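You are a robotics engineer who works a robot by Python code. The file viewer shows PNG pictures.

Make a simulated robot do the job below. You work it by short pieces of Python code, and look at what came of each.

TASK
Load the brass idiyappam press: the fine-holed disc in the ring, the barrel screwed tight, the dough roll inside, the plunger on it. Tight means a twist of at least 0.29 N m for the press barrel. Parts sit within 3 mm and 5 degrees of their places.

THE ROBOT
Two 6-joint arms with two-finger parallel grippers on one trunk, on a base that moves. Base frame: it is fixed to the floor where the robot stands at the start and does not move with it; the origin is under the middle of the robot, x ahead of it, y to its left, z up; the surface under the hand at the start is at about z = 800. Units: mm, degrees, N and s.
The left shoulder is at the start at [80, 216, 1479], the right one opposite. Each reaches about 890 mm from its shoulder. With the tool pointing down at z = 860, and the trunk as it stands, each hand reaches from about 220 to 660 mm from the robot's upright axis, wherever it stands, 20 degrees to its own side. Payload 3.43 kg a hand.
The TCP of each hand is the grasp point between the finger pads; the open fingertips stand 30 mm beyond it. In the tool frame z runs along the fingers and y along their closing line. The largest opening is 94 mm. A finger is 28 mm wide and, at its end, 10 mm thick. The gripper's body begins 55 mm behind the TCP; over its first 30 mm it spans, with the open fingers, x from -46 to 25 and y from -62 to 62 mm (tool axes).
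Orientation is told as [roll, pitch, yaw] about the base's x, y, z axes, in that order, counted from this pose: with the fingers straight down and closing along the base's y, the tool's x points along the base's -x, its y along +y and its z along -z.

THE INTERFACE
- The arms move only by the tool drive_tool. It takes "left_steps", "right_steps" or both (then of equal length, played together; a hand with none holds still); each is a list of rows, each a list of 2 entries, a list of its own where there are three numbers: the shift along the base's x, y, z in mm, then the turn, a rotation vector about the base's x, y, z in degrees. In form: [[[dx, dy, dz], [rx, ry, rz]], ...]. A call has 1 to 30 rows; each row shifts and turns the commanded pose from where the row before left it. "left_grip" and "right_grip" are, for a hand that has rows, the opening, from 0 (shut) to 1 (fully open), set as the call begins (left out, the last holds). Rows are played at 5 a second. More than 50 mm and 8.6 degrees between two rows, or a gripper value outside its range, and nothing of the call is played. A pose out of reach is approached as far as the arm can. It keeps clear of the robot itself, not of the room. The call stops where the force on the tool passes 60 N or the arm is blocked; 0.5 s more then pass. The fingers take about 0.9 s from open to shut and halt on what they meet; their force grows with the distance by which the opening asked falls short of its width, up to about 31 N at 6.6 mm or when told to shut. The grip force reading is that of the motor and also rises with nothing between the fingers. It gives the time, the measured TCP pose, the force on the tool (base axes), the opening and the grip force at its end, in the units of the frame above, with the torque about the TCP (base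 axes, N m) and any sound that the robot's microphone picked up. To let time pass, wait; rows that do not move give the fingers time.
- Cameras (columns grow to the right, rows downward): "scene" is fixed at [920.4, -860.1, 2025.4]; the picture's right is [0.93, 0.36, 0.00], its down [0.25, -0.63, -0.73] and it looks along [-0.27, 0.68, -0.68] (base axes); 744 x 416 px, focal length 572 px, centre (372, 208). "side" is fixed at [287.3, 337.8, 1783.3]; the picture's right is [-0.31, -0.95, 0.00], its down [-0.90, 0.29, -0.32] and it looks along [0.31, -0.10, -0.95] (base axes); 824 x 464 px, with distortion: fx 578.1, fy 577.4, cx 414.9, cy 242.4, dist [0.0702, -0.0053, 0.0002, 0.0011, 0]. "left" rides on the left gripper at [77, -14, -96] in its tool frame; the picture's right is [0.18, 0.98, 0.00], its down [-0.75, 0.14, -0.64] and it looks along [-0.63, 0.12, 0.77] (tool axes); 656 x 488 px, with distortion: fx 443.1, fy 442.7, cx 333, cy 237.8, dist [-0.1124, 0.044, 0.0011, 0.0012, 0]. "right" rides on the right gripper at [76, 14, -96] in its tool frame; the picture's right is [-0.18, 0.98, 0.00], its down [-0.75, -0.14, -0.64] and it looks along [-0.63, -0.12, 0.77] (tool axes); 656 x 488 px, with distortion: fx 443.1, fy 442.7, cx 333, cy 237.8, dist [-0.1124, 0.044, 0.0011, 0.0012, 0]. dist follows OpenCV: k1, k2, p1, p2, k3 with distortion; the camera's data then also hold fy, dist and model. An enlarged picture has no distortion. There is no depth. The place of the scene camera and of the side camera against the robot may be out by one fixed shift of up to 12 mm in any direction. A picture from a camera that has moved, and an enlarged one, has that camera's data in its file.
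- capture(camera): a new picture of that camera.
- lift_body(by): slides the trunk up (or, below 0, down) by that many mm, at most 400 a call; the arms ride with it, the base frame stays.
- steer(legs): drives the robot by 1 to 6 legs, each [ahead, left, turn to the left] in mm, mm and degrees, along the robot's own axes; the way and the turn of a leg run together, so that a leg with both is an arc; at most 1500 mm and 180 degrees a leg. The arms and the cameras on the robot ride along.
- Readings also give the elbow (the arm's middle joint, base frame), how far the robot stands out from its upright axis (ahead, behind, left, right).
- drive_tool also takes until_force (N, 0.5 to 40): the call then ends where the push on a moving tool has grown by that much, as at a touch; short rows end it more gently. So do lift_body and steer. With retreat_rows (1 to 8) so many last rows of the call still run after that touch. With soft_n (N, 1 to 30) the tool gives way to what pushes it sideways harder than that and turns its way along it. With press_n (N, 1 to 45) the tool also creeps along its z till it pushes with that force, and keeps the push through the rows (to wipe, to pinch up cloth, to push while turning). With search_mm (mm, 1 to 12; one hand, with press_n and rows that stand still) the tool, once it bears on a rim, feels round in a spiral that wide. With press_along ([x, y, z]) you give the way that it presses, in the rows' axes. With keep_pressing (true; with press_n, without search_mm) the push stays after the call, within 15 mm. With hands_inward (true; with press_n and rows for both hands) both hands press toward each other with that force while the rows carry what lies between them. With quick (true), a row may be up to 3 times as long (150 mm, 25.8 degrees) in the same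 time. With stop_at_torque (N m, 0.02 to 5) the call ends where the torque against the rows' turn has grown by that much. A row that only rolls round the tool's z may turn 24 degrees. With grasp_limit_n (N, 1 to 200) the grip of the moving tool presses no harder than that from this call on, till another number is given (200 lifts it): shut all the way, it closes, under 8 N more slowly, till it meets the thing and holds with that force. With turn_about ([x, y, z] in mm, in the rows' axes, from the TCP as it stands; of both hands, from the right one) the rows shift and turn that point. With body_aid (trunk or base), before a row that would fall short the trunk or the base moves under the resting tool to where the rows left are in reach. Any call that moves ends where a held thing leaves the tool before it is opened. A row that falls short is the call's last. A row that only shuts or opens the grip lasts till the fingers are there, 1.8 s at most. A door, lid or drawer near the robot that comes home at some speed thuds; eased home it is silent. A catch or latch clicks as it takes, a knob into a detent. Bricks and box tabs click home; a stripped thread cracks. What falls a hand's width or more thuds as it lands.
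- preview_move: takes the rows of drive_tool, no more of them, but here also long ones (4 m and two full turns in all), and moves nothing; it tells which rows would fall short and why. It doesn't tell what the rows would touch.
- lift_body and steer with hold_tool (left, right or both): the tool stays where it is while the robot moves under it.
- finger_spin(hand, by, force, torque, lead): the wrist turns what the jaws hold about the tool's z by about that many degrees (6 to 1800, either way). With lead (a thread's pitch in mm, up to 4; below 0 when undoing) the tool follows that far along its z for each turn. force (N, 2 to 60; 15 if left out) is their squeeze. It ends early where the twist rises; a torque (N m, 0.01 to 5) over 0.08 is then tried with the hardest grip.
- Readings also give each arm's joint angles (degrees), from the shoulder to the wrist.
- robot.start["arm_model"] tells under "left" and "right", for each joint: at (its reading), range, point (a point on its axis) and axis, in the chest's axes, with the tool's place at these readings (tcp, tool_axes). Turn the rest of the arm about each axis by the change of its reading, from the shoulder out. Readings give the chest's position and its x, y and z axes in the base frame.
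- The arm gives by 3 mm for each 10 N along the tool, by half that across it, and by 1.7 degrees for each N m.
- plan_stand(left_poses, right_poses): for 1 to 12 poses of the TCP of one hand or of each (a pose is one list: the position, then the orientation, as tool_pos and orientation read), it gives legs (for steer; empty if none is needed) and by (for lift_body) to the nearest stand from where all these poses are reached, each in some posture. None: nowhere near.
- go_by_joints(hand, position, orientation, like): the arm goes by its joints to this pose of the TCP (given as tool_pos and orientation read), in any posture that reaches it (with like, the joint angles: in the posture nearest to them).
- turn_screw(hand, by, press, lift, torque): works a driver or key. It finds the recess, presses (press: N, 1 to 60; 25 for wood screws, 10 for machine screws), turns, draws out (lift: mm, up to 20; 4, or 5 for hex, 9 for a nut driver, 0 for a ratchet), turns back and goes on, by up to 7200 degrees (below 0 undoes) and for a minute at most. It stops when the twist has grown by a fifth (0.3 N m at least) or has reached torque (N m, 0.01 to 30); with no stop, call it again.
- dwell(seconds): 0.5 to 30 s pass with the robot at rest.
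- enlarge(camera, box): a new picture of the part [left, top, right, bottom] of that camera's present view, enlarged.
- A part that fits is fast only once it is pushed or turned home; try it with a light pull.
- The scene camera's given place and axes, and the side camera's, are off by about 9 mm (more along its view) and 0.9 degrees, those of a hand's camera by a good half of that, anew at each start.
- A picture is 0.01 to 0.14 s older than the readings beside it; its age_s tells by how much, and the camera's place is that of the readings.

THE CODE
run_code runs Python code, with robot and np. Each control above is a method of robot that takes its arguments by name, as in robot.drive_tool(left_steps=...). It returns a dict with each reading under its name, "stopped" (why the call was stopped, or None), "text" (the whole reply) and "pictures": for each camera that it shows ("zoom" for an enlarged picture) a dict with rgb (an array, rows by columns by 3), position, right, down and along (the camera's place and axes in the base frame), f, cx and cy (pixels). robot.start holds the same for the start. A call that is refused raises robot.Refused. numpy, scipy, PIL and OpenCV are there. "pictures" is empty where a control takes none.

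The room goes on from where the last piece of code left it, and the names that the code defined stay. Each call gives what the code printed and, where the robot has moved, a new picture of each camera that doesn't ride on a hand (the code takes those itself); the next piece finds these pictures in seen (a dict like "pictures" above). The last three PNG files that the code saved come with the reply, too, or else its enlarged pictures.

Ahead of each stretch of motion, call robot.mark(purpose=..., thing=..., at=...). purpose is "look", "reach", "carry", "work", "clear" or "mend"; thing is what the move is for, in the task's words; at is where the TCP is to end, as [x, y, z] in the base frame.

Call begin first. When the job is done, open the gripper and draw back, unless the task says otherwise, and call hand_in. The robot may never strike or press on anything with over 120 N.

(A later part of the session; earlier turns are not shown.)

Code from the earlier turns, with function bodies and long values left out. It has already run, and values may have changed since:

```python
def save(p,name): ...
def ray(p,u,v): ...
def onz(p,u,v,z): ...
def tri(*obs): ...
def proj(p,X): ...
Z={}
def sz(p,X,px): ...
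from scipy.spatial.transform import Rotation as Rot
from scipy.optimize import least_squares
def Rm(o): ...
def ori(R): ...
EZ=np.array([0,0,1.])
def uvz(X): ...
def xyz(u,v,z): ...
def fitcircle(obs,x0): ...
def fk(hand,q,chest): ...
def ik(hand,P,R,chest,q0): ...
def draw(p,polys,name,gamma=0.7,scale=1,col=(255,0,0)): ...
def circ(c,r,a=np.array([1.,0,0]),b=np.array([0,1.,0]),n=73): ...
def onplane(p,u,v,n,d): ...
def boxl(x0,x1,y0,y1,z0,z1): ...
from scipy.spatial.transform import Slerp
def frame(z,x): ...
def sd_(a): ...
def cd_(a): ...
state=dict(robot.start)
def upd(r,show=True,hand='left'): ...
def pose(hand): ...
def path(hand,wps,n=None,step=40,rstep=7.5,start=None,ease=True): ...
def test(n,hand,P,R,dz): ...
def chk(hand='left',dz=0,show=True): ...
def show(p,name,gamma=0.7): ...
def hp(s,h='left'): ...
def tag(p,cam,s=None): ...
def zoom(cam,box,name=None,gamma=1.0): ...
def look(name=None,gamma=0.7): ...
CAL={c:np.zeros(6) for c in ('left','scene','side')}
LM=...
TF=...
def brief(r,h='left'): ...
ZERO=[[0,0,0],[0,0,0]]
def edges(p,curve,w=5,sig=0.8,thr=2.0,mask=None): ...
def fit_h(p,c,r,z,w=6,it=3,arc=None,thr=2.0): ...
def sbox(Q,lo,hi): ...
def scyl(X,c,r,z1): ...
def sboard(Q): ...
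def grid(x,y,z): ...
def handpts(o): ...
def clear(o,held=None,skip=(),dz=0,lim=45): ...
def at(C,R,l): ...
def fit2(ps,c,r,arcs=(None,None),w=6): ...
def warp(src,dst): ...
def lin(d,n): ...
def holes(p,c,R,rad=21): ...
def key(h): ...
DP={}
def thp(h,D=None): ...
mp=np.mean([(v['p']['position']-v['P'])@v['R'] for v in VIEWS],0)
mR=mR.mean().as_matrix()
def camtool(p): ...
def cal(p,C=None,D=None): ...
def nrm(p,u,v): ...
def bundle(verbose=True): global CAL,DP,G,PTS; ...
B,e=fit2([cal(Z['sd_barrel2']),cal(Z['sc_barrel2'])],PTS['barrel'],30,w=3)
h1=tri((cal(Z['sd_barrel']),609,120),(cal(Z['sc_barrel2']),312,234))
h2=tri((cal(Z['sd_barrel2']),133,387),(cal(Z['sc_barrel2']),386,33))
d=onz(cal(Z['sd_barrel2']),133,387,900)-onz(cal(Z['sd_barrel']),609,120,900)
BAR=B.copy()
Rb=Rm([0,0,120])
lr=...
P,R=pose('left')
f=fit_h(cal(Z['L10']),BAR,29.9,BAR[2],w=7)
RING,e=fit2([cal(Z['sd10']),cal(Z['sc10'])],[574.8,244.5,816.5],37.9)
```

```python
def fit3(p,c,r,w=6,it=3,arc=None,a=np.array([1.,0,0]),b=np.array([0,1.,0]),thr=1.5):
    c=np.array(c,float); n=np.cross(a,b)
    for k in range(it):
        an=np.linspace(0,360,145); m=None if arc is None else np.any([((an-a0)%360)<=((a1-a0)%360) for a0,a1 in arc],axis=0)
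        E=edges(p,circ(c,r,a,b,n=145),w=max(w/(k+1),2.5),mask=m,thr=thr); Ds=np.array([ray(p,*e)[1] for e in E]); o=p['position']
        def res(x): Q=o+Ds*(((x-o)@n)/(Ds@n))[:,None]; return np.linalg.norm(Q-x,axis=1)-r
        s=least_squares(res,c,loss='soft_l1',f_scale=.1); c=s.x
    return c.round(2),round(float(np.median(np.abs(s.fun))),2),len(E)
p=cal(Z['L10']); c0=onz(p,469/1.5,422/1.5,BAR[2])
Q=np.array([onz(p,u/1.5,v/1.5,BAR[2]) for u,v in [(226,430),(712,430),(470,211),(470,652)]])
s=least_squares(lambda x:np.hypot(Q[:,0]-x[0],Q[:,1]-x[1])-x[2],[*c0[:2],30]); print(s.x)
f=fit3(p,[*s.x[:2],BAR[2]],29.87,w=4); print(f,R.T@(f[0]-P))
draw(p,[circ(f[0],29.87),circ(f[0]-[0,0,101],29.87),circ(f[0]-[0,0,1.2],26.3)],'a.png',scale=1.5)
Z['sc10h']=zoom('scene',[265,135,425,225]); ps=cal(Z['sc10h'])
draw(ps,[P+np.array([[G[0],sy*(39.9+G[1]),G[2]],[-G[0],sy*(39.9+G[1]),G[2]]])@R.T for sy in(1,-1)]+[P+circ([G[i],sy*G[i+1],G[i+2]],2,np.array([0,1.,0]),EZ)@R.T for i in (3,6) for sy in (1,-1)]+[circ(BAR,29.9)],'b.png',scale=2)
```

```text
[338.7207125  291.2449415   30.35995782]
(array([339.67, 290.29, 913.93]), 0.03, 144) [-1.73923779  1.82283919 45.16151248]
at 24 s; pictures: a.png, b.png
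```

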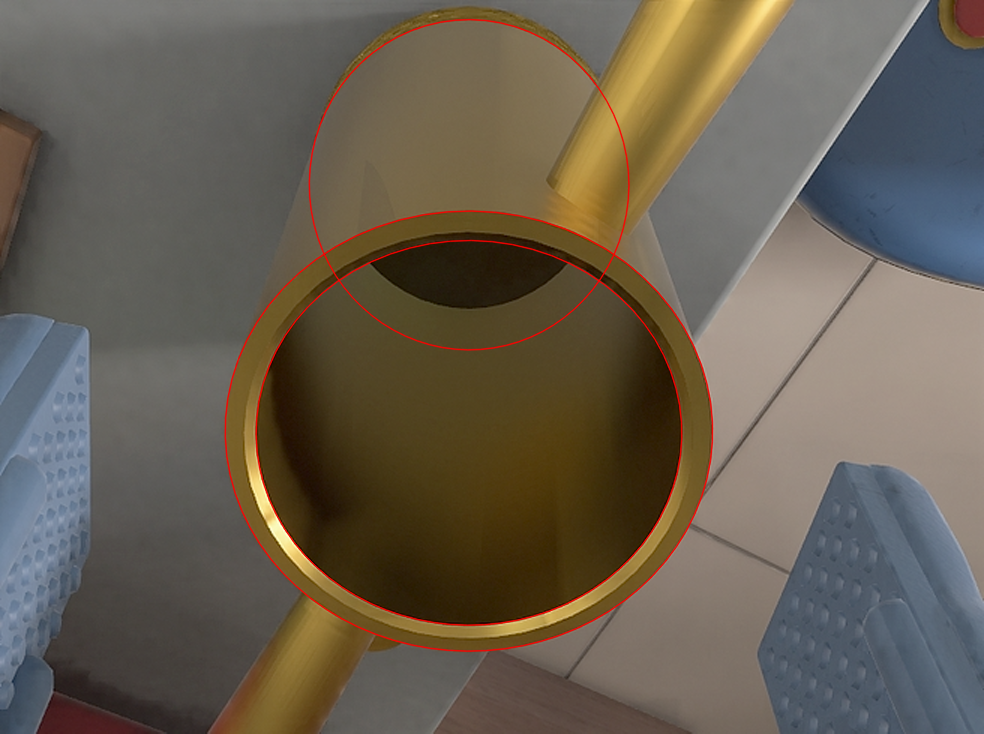

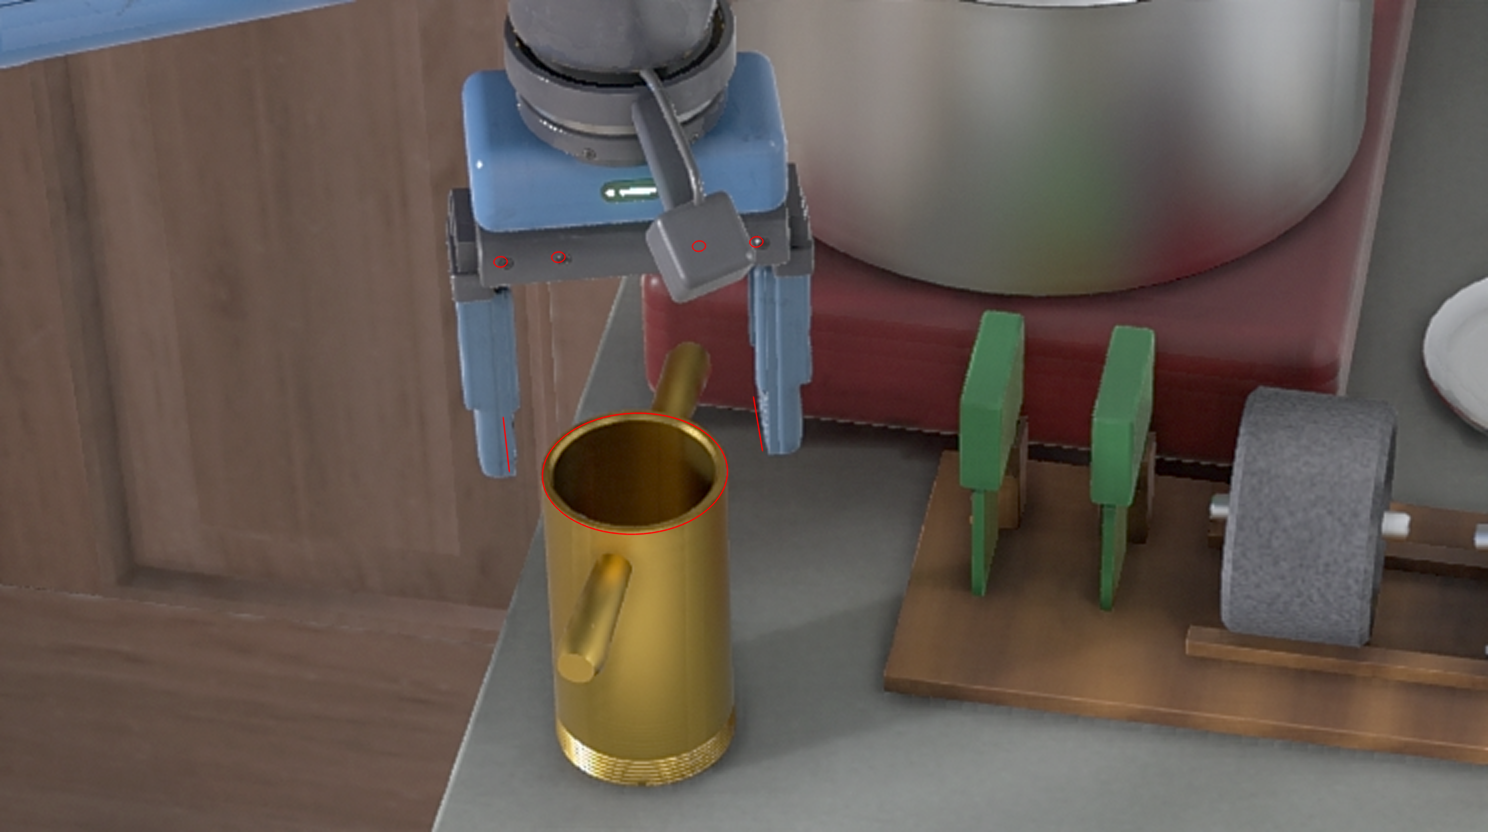

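```python
lr=path('left',[(np.array([339.8,290.3,909]),Rm([0,0.1,120]))],n=3)
r=brief(robot.drive_tool(left_steps=lr))
r=brief(robot.drive_tool(left_steps=[ZERO],left_grip=0))
L11=look(); ST11=dict(state); Z['L11']=zoom('left',[100,20,560,362]); P,R=pose('left'); p=cal(Z['L11'])
f=fit3(p,P+[0,0,4],29.87,w=14,it=4); print(f,R.T@(f[0]-P))
draw(p,[circ(f[0],29.87),circ(f[0]-[0,0,101],29.87)],'a.png',scale=1.5)
```

```text
t 24.7 stop None P [341.2 290.7 908.8] uvz [394.2 213.4 908.8] ori [0.2, -0.2, 119.9] F [-0.5, -0.7, -0.9] T [-0.03, -0.02, 0.0] open 79.8 gf 0.1 q [15.9, -13.4, 0.0, 111.0, -0.2, -97.9, 103.9]
t 26.8 stop None P [341.4 290.5 908.9] uvz [394.3 213.2 908.9] ori [0.3, -0.2, 119.9] F [0.2, 0.2, 0.1] T [0.01, -0.04, -0.01] open 60.6 gf 31.1 q [15.9, -13.3, 0.0, 111.1, -0.2, -97.9, 104.0]
(array([339.2 , 293.26, 907.42]), 0.19, 99) [-3.48412063  0.52352645  1.4949326 ]
at 27 s; pictures: scene, side, a.png
```

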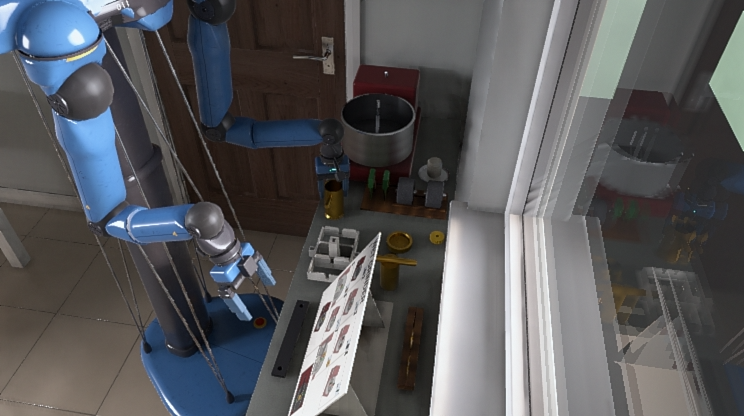

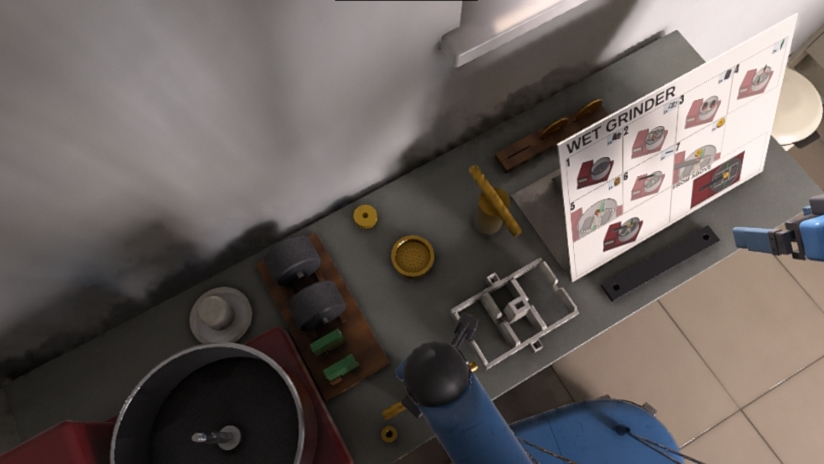

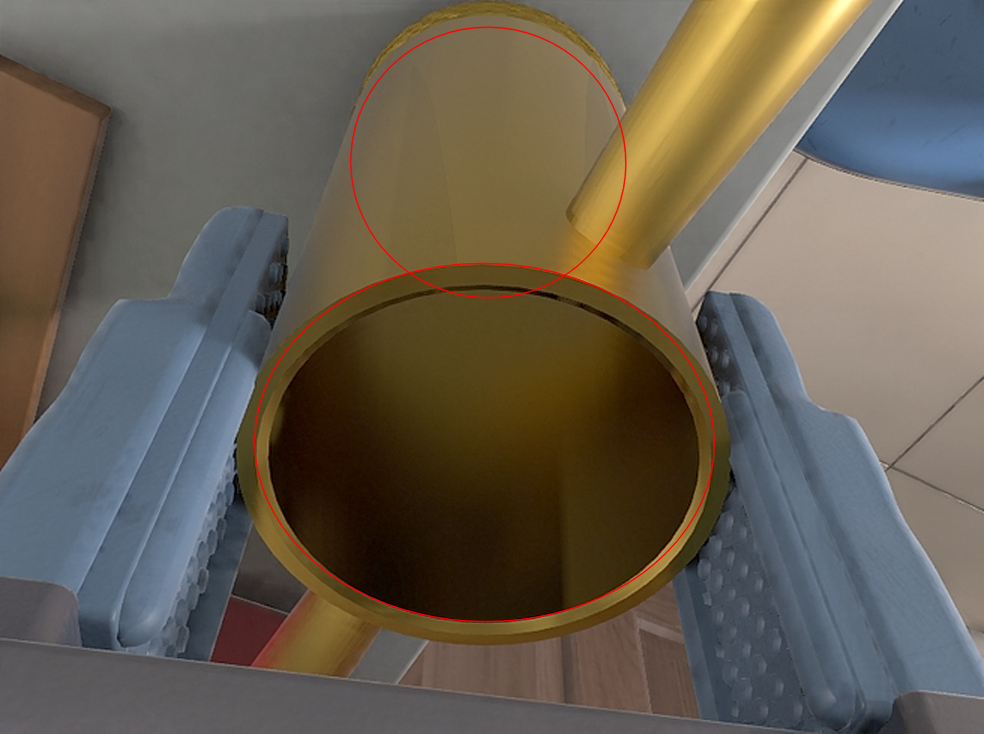

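```python
def fitpts(p,pts,r,c0,scale=1,n=EZ):
    Ds=np.array([ray(p,u/scale,v/scale)[1] for u,v in pts]); o=p['position']
    def res(x): Q=o+Ds*(((x-o)@n)/(Ds@n))[:,None]; return np.linalg.norm(Q-x,axis=1)-r
    return least_squares(res,np.array(c0,float)).x
c=fitpts(p,[(236,450),(732,450),(485,263),(490,646)],29.87,P,1.5)
f=fit3(p,c,29.87,w=3); bl=R.T@(f[0]-P); print(f,bl)
f2=fit3(p,f[0]-[0,0,1.2],26.3,w=3); print(f2,R.T@(f2[0]-P))
draw(p,[circ(f[0],29.87),circ(f[0]-[0,0,101],29.87)],'a.png',scale=1.5)
hd=R.T@np.array([cd_(100.5),sd_(100.5),0])
heldB=np.vstack([circ(bl+[0,0,z],30,n=17) for z in (0,40,80,114)]+[bl+[0,0,23]+s*hd for s in (-80,-55,55,80)])
Rr_=Rm([0,0,170]); sl=Slerp([0,1],Rot.from_matrix([R,Rr_]))
lw=[(P+[3,-1,22],R),(np.array([450,262,955.]),sl(.5).as_matrix()),(np.array([RING[0]-.5,RING[1],P[2]+18+12])-Rr_@[bl[0],bl[1],0],Rr_)]
lr=path('left',lw,step=36); clear(60,heldB,skip=('barrel',)); print(np.round([r_[0] for r_ in lr],1))
```

```text
(array([341.56, 290.45, 915.04]), 0.04, 135) [ 0.10166953 -0.08162666 -6.14090387]
(array([341.64, 290.36, 913.94]), 0.04, 144) [ 0.22340825 -0.11187154 -5.04146541]
rows 9 ikerr 0.0 qmin [   3.  -13.    0.   73.   -0. -107.  104.] qmax [ 16.  23.   0. 114.   0. -96. 167.]
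{('held', 'counter'): (2, 0), ('held', 'tray'): (44, 3), ('held', 'frame'): (16, 6)}
[[ 2.  -0.7 18.6]
 [14.4 -4.3 13.2]
 [30.3 -8.5  8.4]
 [36.6 -9.4  4.7]
 [33.5 -7.1  1. ]
 [31.9 -5.6 -1.4]
 [32.9 -5.  -3.7]
 [33.8 -4.2 -6.5]
 [17.3 -1.8 -4.5]]
at 27 s; pictures: a.png
```

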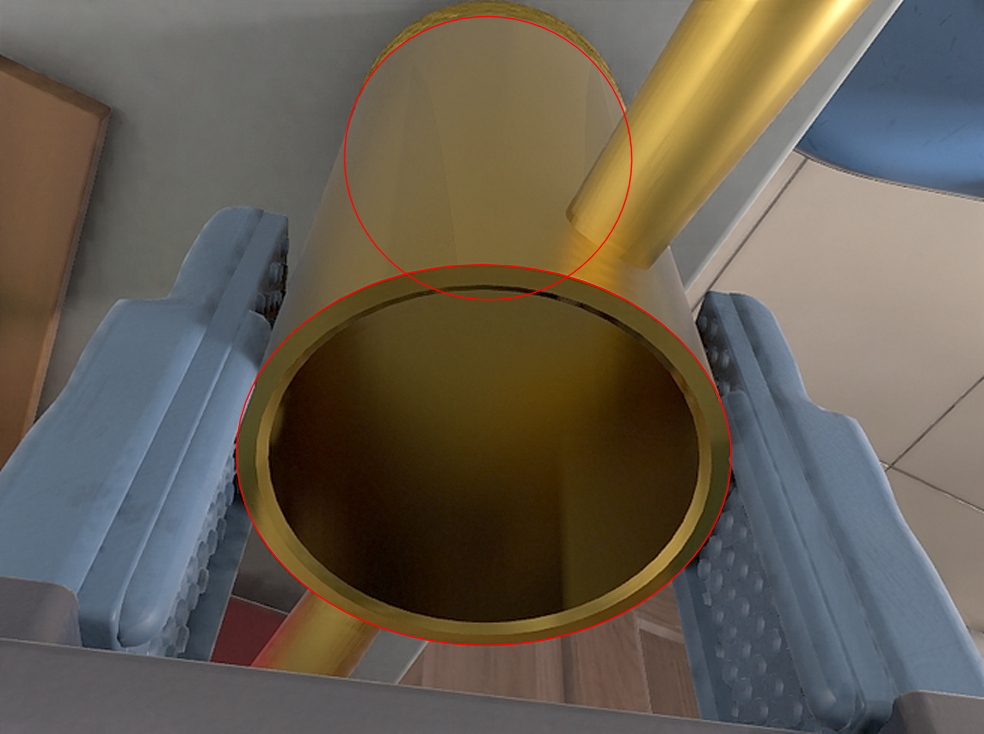

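```python
ZB0=P[2]
robot.mark(purpose='carry',thing='press barrel',at=[574,244,922])
r=brief(robot.drive_tool(left_steps=lr))
L12=look(); ST12=dict(state); Z['L12']=zoom('left',[100,0,560,342],'a.png',0.7); P,R=pose('left')
Z['L12z']=zoom('left',[230,0,450,164])
Z['sd12']=zoom('side',[330,195,497,289],'b.png',0.7); Z['sc12']=zoom('scene',[330,190,454,260],'c.png',0.6)
```

```text
t 29.0 stop None P [571.4 243.9 938.8] uvz [609.6 119.8 938.8] ori [-0.3, 0.3, 169.9] F [0.4, 0.0, -4.0] T [-0.01, 0.0, -0.01] open 60.3 gf 30.6 q [3.2, 22.2, 0.0, 74.0, -0.2, -95.7, 166.7]
at 29 s; pictures: scene, side, a.png, b.png, c.png
```

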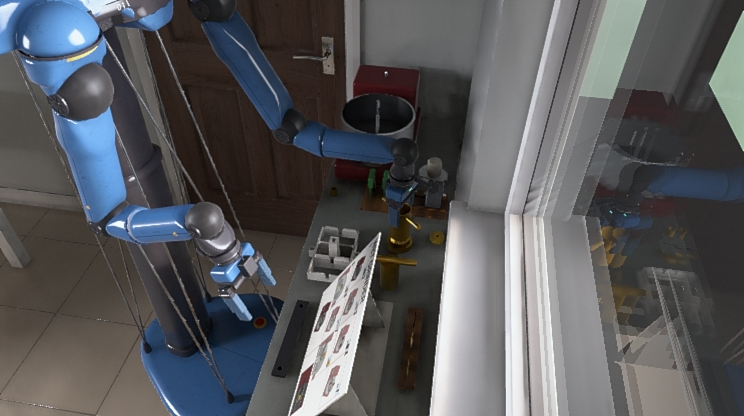

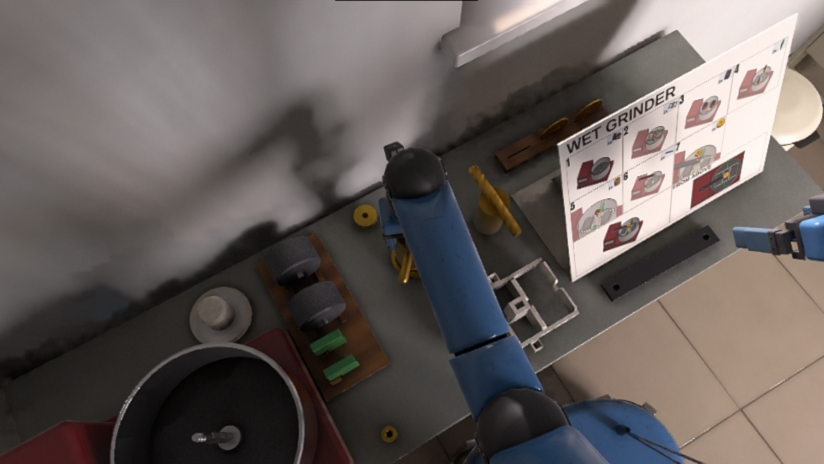

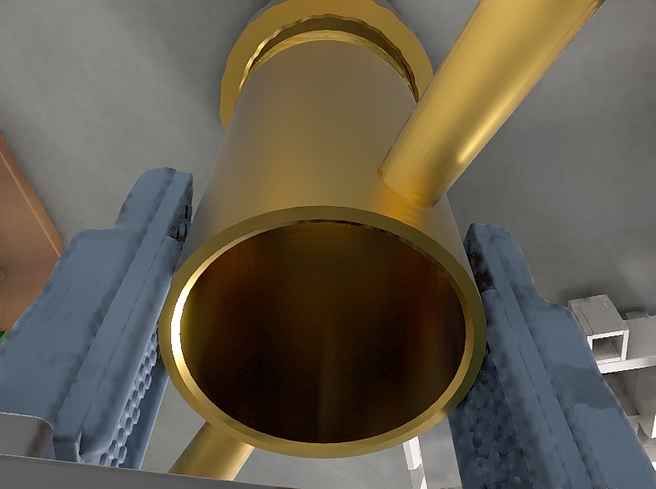

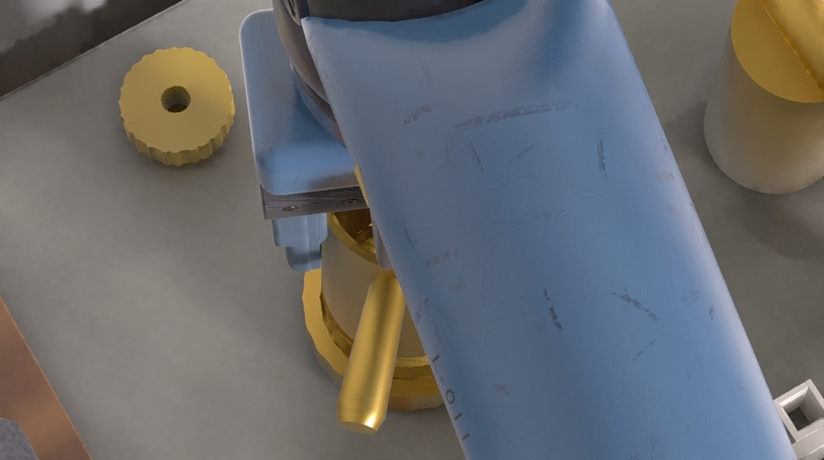

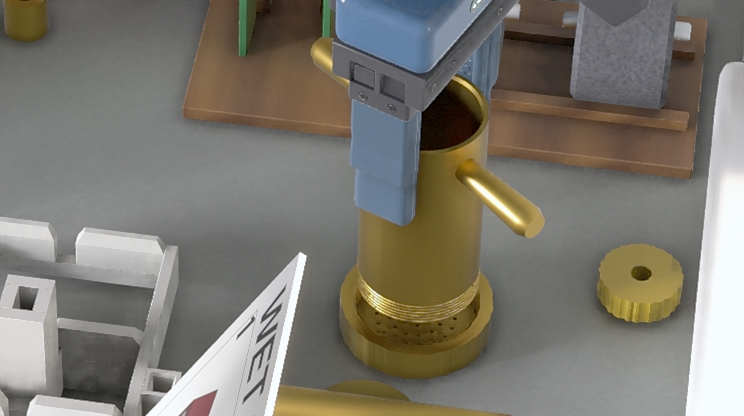

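```python
def barrel_model(top,ax):
    a=np.cross([0,1,0],ax);a/=np.linalg.norm(a);b=np.cross(ax,a)
    return [circ(top,29.87,a,b),circ(top-101*ax,29.87,a,b),circ(top-113*ax,29.87,a,b)]
p=cal(Z['L12']); f=fit3(p,P+R@bl,29.87,w=4); print(R.T@(f[0]-P))
axl=hp(ST11)[1].T@EZ; ax=R@axl; print('axis',ax)
top=P+R@bl
fr=fit3(cal(Z['L12z']),RING,37.8,w=8,arc=[(280,60)]); print('ring hand',fr)
draw(cal(Z['L12z']),barrel_model(top,ax)+[circ(RING,37.8),circ(RING,31.5)],'a.png',scale=1.5)
draw(cal(Z['sd12']),barrel_model(top-[0,0,3],ax)+[circ(RING,37.8)],'b.png',scale=1.5)
draw(cal(Z['sc12']),barrel_model(top-[0,0,3],ax)+[circ(RING,37.8)],'c.png',scale=2)
print(top,top-113*ax)
```

```text
[-0.16217398 -0.13776175 -5.68028356]
axis [-0.01042741 -0.00877915  0.99990709]
ring hand (array([573.1 , 244.05, 810.98]), 0.12, 19)
[571.4771113  243.9365151  944.94169525] [572.6554087  244.92855887 831.95219368]
at 29 s; pictures: a.png, b.png, c.png
```

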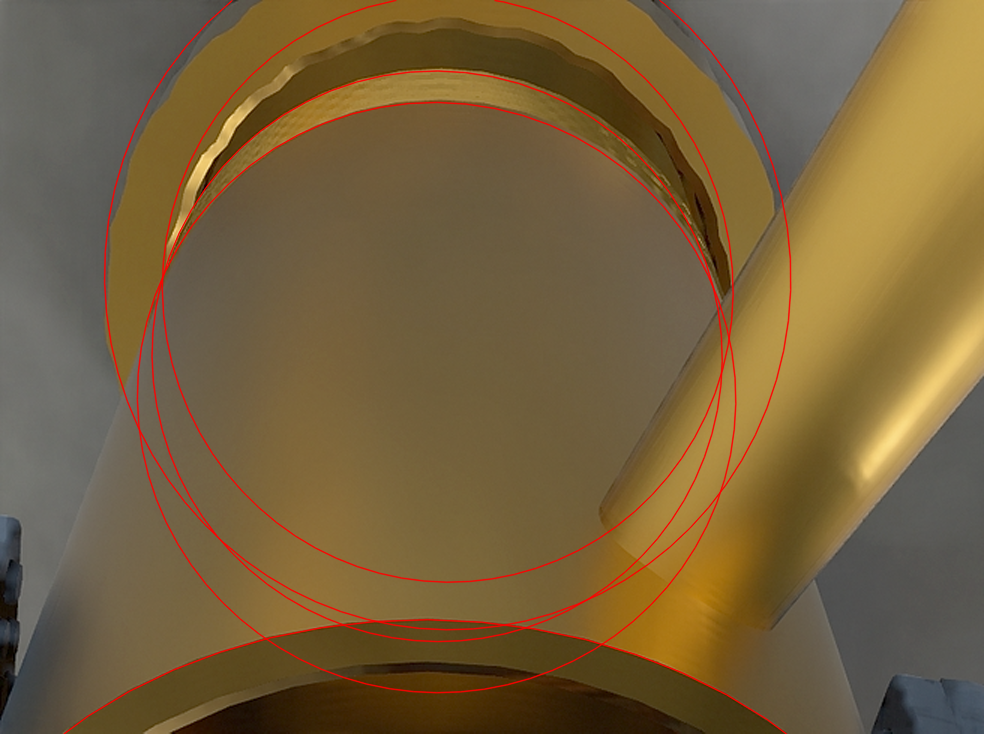

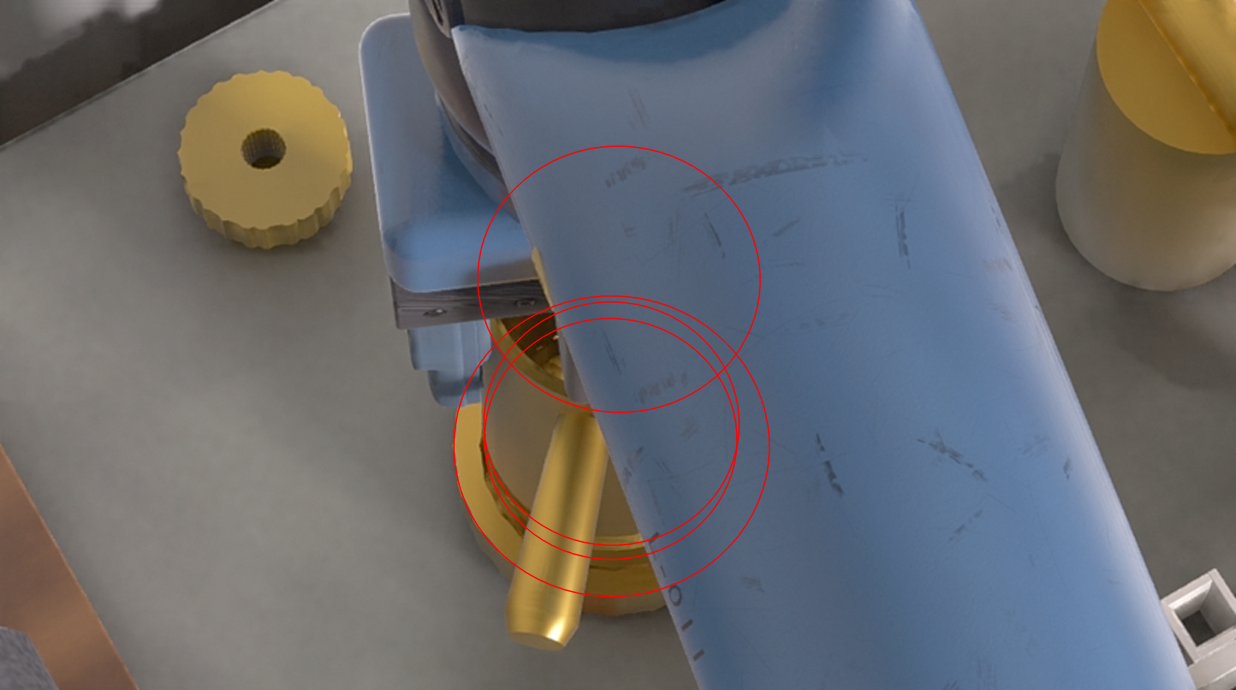

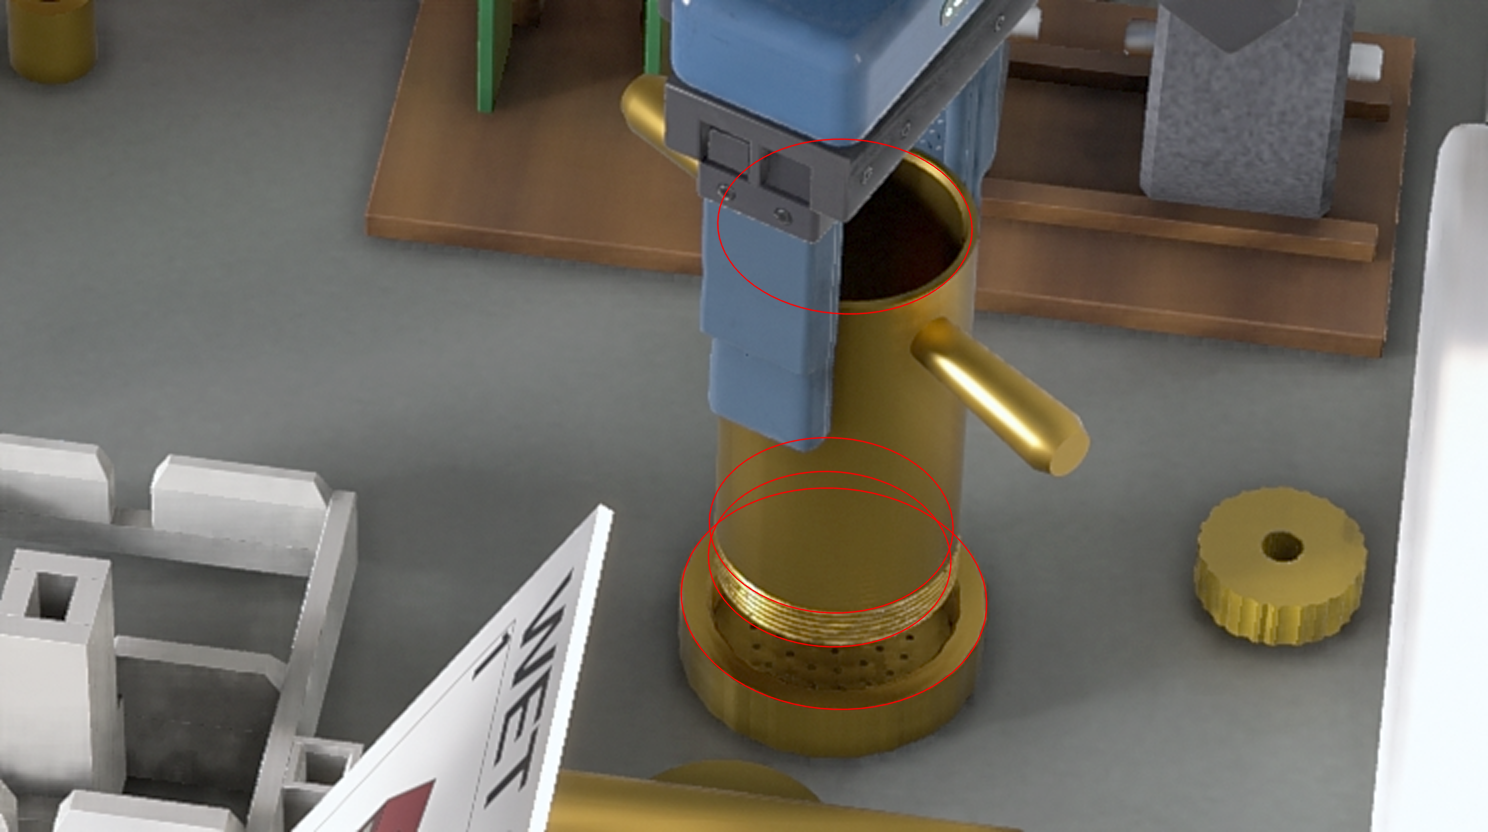

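```python
def fitxy(p,pts,r,z,scale=1):
    Q=np.array([onz(p,u/scale,v/scale,z) for u,v in pts])
    s=least_squares(lambda x:np.hypot(Q[:,0]-x[0],Q[:,1]-x[1])-r,[574,244.]); return s.x.round(2),np.abs(s.fun).max().round(2)
def fitxy_auto(p,c,r,z,arc=None,w=4,it=3,thr=1.5):
    c=np.array(c[:2],float)
    for k in range(it):
        an=np.linspace(0,360,145); m=None if arc is None else np.any([((an-a0)%360)<=((a1-a0)%360) for a0,a1 in arc],axis=0)
        E=edges(p,circ([*c,z],r,n=145),w=max(w/(k+1),2.5),mask=m,thr=thr); Q=np.array([onz(p,*e,z) for e in E])
        s=least_squares(lambda x:np.hypot(Q[:,0]-x[0],Q[:,1]-x[1])-r,c,loss='soft_l1',f_scale=.15); c=s.x
    return c.round(2),round(float(np.median(np.abs(s.fun))),2),len(E)
pz=cal(Z['L12z'])
for z in (817,820):
    print('hand: ring',z,fitxy(pz,[(432,17),(290,66),(200,152),(170,232),(600,68),(680,150),(725,240)],31.5,z,1.5),fitxy(pz,[(110,235),(106,330),(160,110),(250,12),(640,8),(700,60),(770,185)],37.8,z,1.5),'barrel bottom',(top-113*ax).round(1))
for dz in (0,1.5):
    print('scene: bottom',fitxy(cal(Z['sc12']),[(714,565),(958,570),(836,645),(760,626),(910,626)],29.87,829+dz,2),'top',fitxy(cal(Z['sc12']),[(977,228),(850,312),(920,152),(930,293)],29.87,942+dz,2))
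    print('side: bottom',fitxy(cal(Z['sd12']),[(610,549),(640,546),(484,430),(520,516)],29.87,829+dz,1.5),'top',fitxy(cal(Z['sd12']),[(491,320),(520,367),(560,394)],29.87,942+dz,1.5),'ring',RING)
```

```text
hand: ring 817 (array([572.73, 244.23]), np.float64(0.46)) (array([572.63, 243.93]), np.float64(0.22)) barrel bottom [572.7 244.9 832. ]
hand: ring 820 (array([573.12, 244.2 ]), np.float64(0.26)) (array([572.85, 243.74]), np.float64(0.39)) barrel bottom [572.7 244.9 832. ]
scene: bottom (array([573.87, 245.55]), np.float64(0.74)) top (array([572.6 , 245.07]), np.float64(0.52))
side: bottom (array([574.71, 244.49]), np.float64(0.28)) top (array([571.61, 242.69]), np.float64(0.16)) ring [574.7 244.  816.8]
scene: bottom (array([574.29, 244.21]), np.float64(0.7)) top (array([573.03, 243.54]), np.float64(0.49))
side: bottom (array([574.29, 244.6 ]), np.float64(0.29)) top (array([571.11, 242.81]), np.float64(0.16)) ring [574.7 244.  816.8]
at 29 s; pictures: none, as the robot has not moved
```

```python
rv=np.degrees(np.cross(ax,EZ)); Rn=Rot.from_rotvec(rv,degrees=True).as_matrix()@R
bot=top-113*ax; botl=R.T@(bot-P)
Pn=bot+[0.3,-0.7,-4]-Rn@botl
lr=[[(Pn-P).tolist(),rv.tolist()]]+lin([0,0,-4],1)+lin([0,0,-18],9); print(lr[0])
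r=brief(robot.drive_tool(left_steps=lr,until_force=5))
def pics(k):
    look(); Z['L%d'%k]=zoom('left',[160,0,500,253],'a.png',0.7)
    Z['sd%d'%k]=zoom('side',[330,195,497,289],'b.png',0.7); Z['sc%d'%k]=zoom('scene',[330,190,454,260],'c.png',0.6)
pics(13); ST13=dict(state)
```

```text
[[1.4142267762799747, 0.23810079143905227, -3.9878063914065933], [-0.5030081475373324, 0.5974466195827183, 0.0]]
t 31.7 stop stopped in row 11 (left hand): the force on the tool changed by as much as was asked; the commanded pose now lies on the row's line, as far along as the tool got P [574.5 244.5 918.5] uvz [612.8 119.7 918.5] ori [0.3, -0.1, 169.9] F [0.3, -0.3, -2.5] T [0.06, -0.04, 0.0] open 60.3 gf 30.9 q [3.4, 23.4, 0.0, 68.5, 0.3, -92.2, 166.5]
  >> stopped in row 11 (left hand): the force on the tool changed by as much as was asked; the commanded pose now lies on the row's line, as far along as the tool got
at 32 s; pictures: scene, side, a.png, b.png, c.png
```

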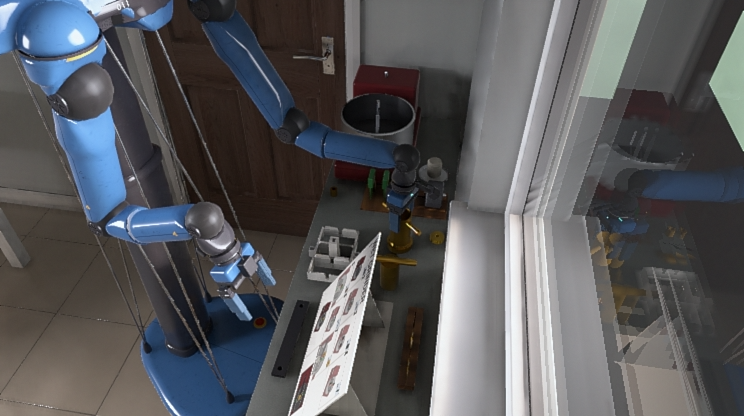

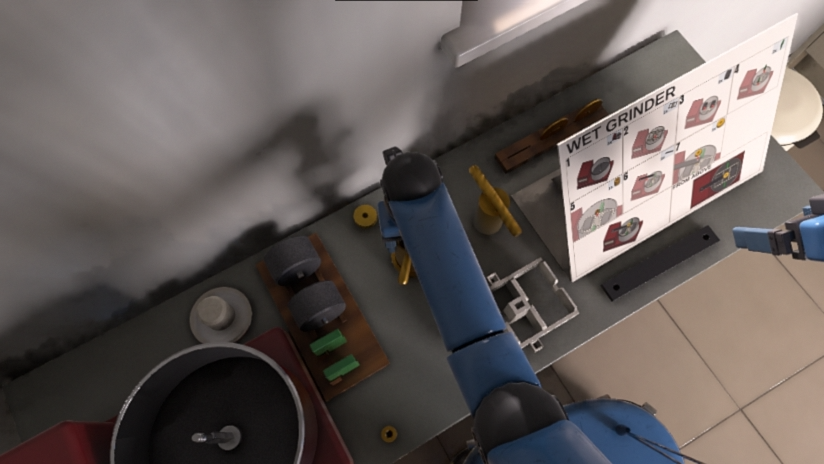

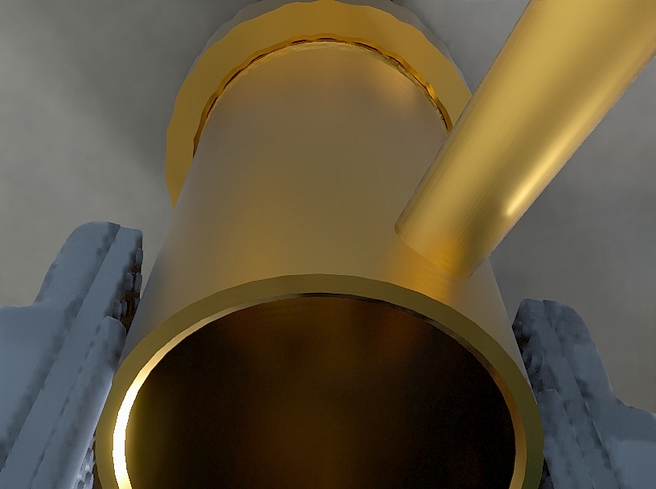

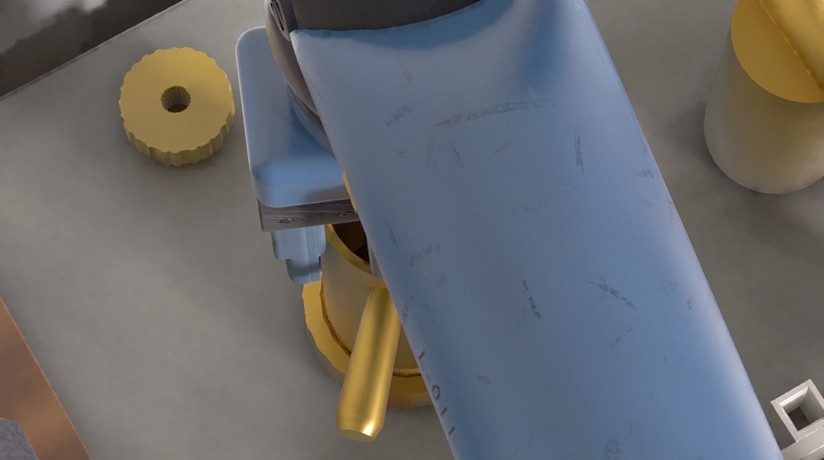

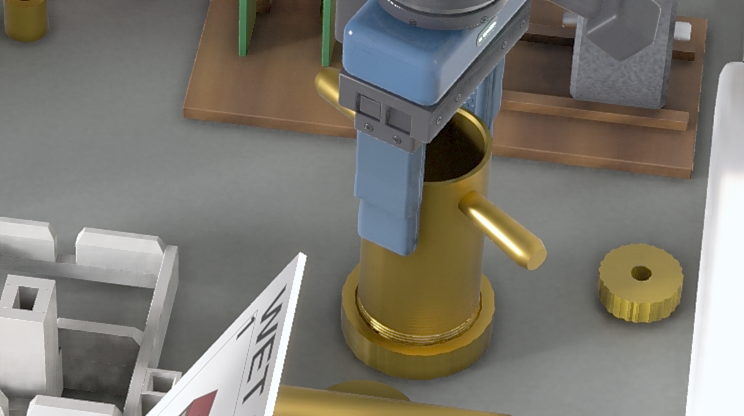

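```python
robot.mark(purpose='work',thing='press barrel',at=[574,244,915])
def turn(total,step=20):
    n=int(np.ceil(abs(total)/step))+1; w=np.ones(n); w[0]=w[-1]=.5; w*=total/w.sum()
    return [[[0,0,0],[0,0,float(a)]] for a in w]
r=brief(robot.drive_tool(left_steps=turn(-333,18),press_n=12,stop_at_torque=0.45))
pics(14); ST14=dict(state)
```

```text
t 36.1 stop None P [574.8 244.1 916.7] uvz [613.  119.3 916.7] ori [0.1, 0.0, -162.9] F [-3.0, -0.2, 6.9] T [0.01, 0.09, 0.03] open 60.3 gf 31.0 q [3.4, 23.6, 0.0, 67.7, 0.3, -91.4, -166.3]
at 36 s; pictures: scene, side, a.png, b.png, c.png
```

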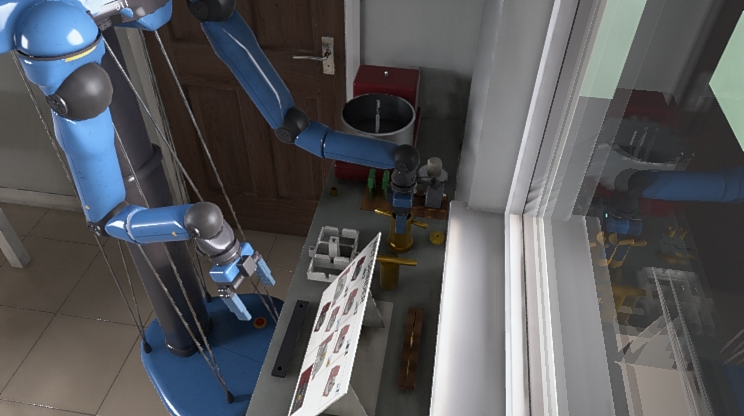

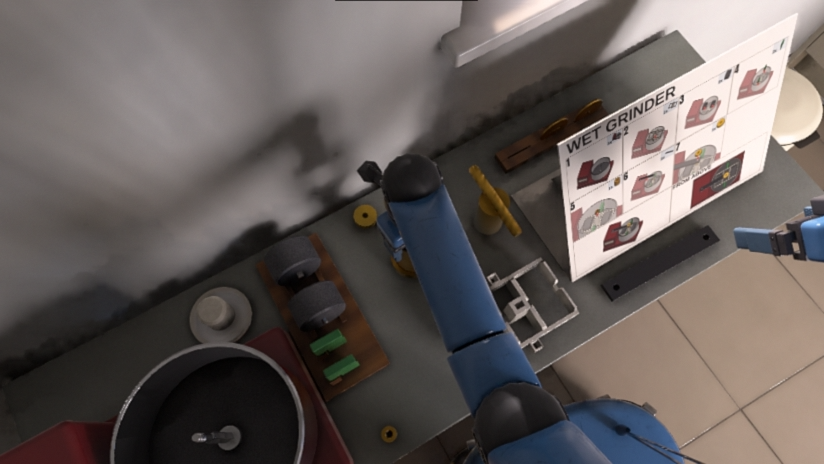

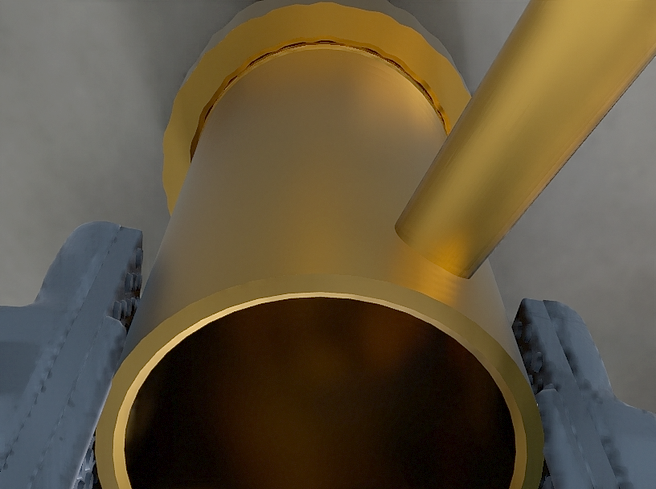

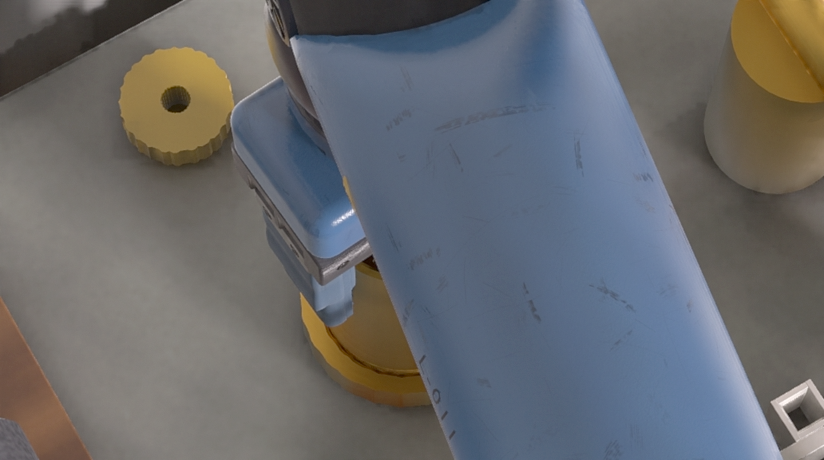

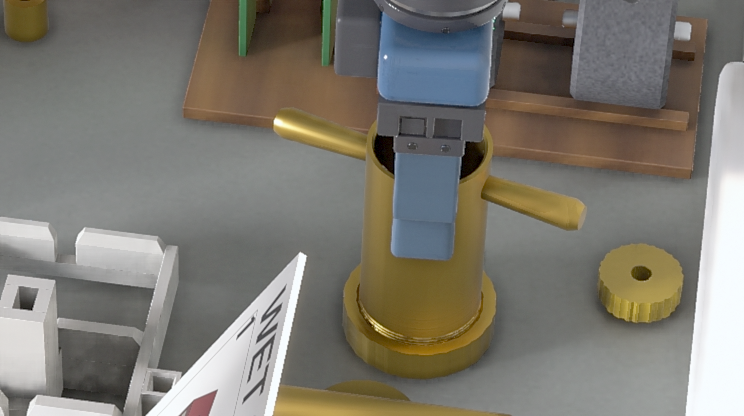

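```python
def rewind(total,zgrip,dxy=(0,0)):
    P,R=pose('left'); up=zgrip+34-P[2]; n=int(np.ceil((total-34)/23.5))
    return [[[0,0,up/2],[0,0,8.5]]]*2+[[[0,0,0],[0,0,(total-34)/n]]]*n+[[[dxy[0]/2,dxy[1]/2,-17],[0,0,8.5]]]*2
r=brief(robot.drive_tool(left_steps=[ZERO],left_grip=0.78))
r=brief(robot.drive_tool(left_steps=rewind(333,916.7)))
look(); ST15=dict(state); Z['L15']=zoom('left',[100,0,560,342]); P,R=pose('left'); p=cal(Z['L15'])
f=fit3(p,P+R@bl,29.87,w=6); print(f,R.T@(f[0]-P)); draw(p,[circ(f[0],29.87),circ(f[0]-[0,0,101],29.87)],'a.png',scale=1.5)
Z['sc15']=zoom('scene',[330,190,454,260],'c.png',0.6)
```

```text
t 38.3 stop None P [574.9 244.2 916.3] uvz [613.1 119.3 916.3] ori [0.2, -0.2, -163.0] F [-0.1, -0.4, 0.9] T [0.0, 0.04, -0.01] open 73.3 gf 0.0 q [3.5, 23.4, 0.0, 68.0, 0.3, -91.6, -166.4]
t 42.3 stop None P [574.6 244.3 910.8] uvz [612.8 119.5 910.8] ori [0.4, -0.3, 169.9] F [1.3, 1.0, -0.7] T [-0.03, 0.0, -0.01] open 73.6 gf 0.0 q [3.5, 23.5, 0.0, 66.7, 0.4, -90.7, 166.4]
(array([573.93, 244.67, 917.05]), 0.19, 46) [-0.75721766 -0.20315866 -6.24769141]
at 42 s; pictures: scene, side, a.png, c.png
```

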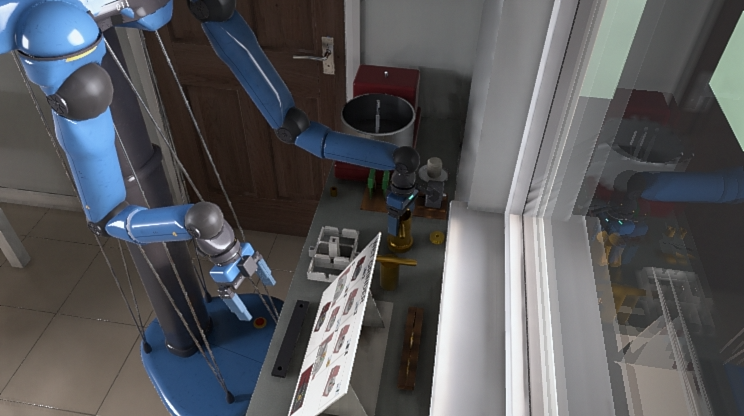

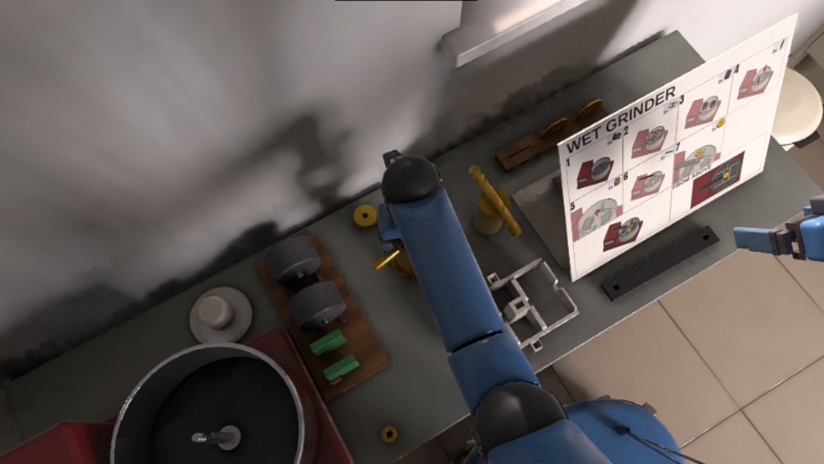

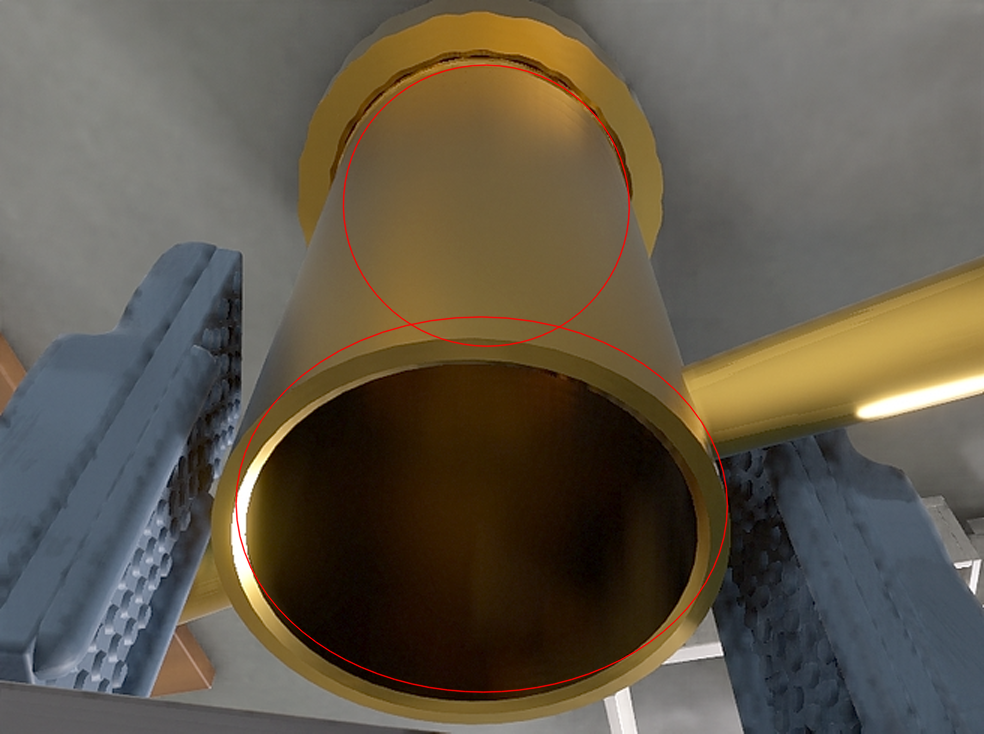

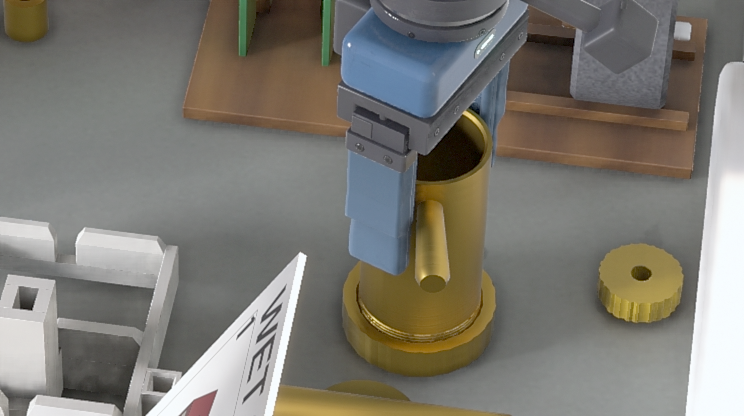

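```python
c=fitpts(p,[(211,520),(729,520),(480,339),(480,724),(300,390),(650,388)],29.87,P,1.5)
f=fit3(p,c,29.87,w=3); print(f,R.T@(f[0]-P))
print('ring',fitxy(p,[(299,200),(663,190),(475,12),(345,60),(610,62)],37.8,820,1.5))
for uv in [(975,345),(730,400)]:
    h=onz(p,uv[0]/1.5,uv[1]/1.5,f[0][2]-15.3)-f[0]; print('handle az',np.degrees(np.arctan2(h[1],h[0])))
for k in (13,14,15):
    ps=cal(Z['sc%d'%k]); rg=fitxy_auto(ps,[575.5,244.5],37.8,816.8,arc=[(190,40)])
    print(k,'ring',rg)
print(fitxy(cal(Z['sc13']),[(493,142),(440,185),(475,174),(470,106)],29.87,920), fitxy(cal(Z['sc15']),[(494,143),(430,187),(475,175),(470,106)],29.87,920))
print(r['text'])
```

```text
(array([575.11, 245.82, 923.66]), 0.0, 142) [  0.16820147  -1.49605683 -12.87181503]
ring (array([575.93, 245.71]), np.float64(0.89))
handle az -70.3460189452258
handle az -67.0504616984453
13 ring (array([575.56, 243.88]), 0.17, 84)
14 ring (array([576.06, 244.5 ]), 0.16, 85)
15 ring (array([575.39, 245.81]), 0.16, 85)
(array([575.34, 249.8 ]), np.float64(0.95)) (array([575.93, 249.19]), np.float64(1.37))
clock: 42.3
left_tool_pos: [574.6, 244.3, 910.8]
left_orientation: [0.4, -0.3, 169.9]
left_force: [1.3, 1.0, -0.7]
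left_ft_torque: [-0.03, 0.0, -0.01]
left_opening: 73.6
left_finger_force: 0.0
left_joint angles: [3.5, 23.5, 0.0, 66.7, 0.4, -90.7, 166.4]
left_elbow: [256.9, 224.2, 1150.6]
right_tool_pos: [390.8, -229.7, 1041.5]
right_orientation: [-0.1, -23.9, -0.3]
right_force: [-0.6, -0.1, 0.1]
right_ft_torque: [0.0, 0.0, -0.01]
right_opening: 94.2
right_finger_force: 0.0
right_joint angles: [3.6, -16.7, 0.0, 134.8, 1.3, -94.2, -2.9]
right_elbow: [10.1, -211.8, 1111.6]
left joints allow a turn about the tool's z of: [330.0, 0.0]
trunk travel left (down, up): [-800.0, 40.0]
robot x, y, heading: [-0.4, 0.7, -0.3]
stands out: [679.0, 332.0, 307.0, 307.0]
chest position: [-0.4, 0.7, 1468.8]
chest axes: [[1.0, 0.0, 0.0001], [0.0, 1.0, 0.0001], [-0.0001, -0.0001, 1.0]]
at 42 s; pictures: none, as the robot has not moved
```

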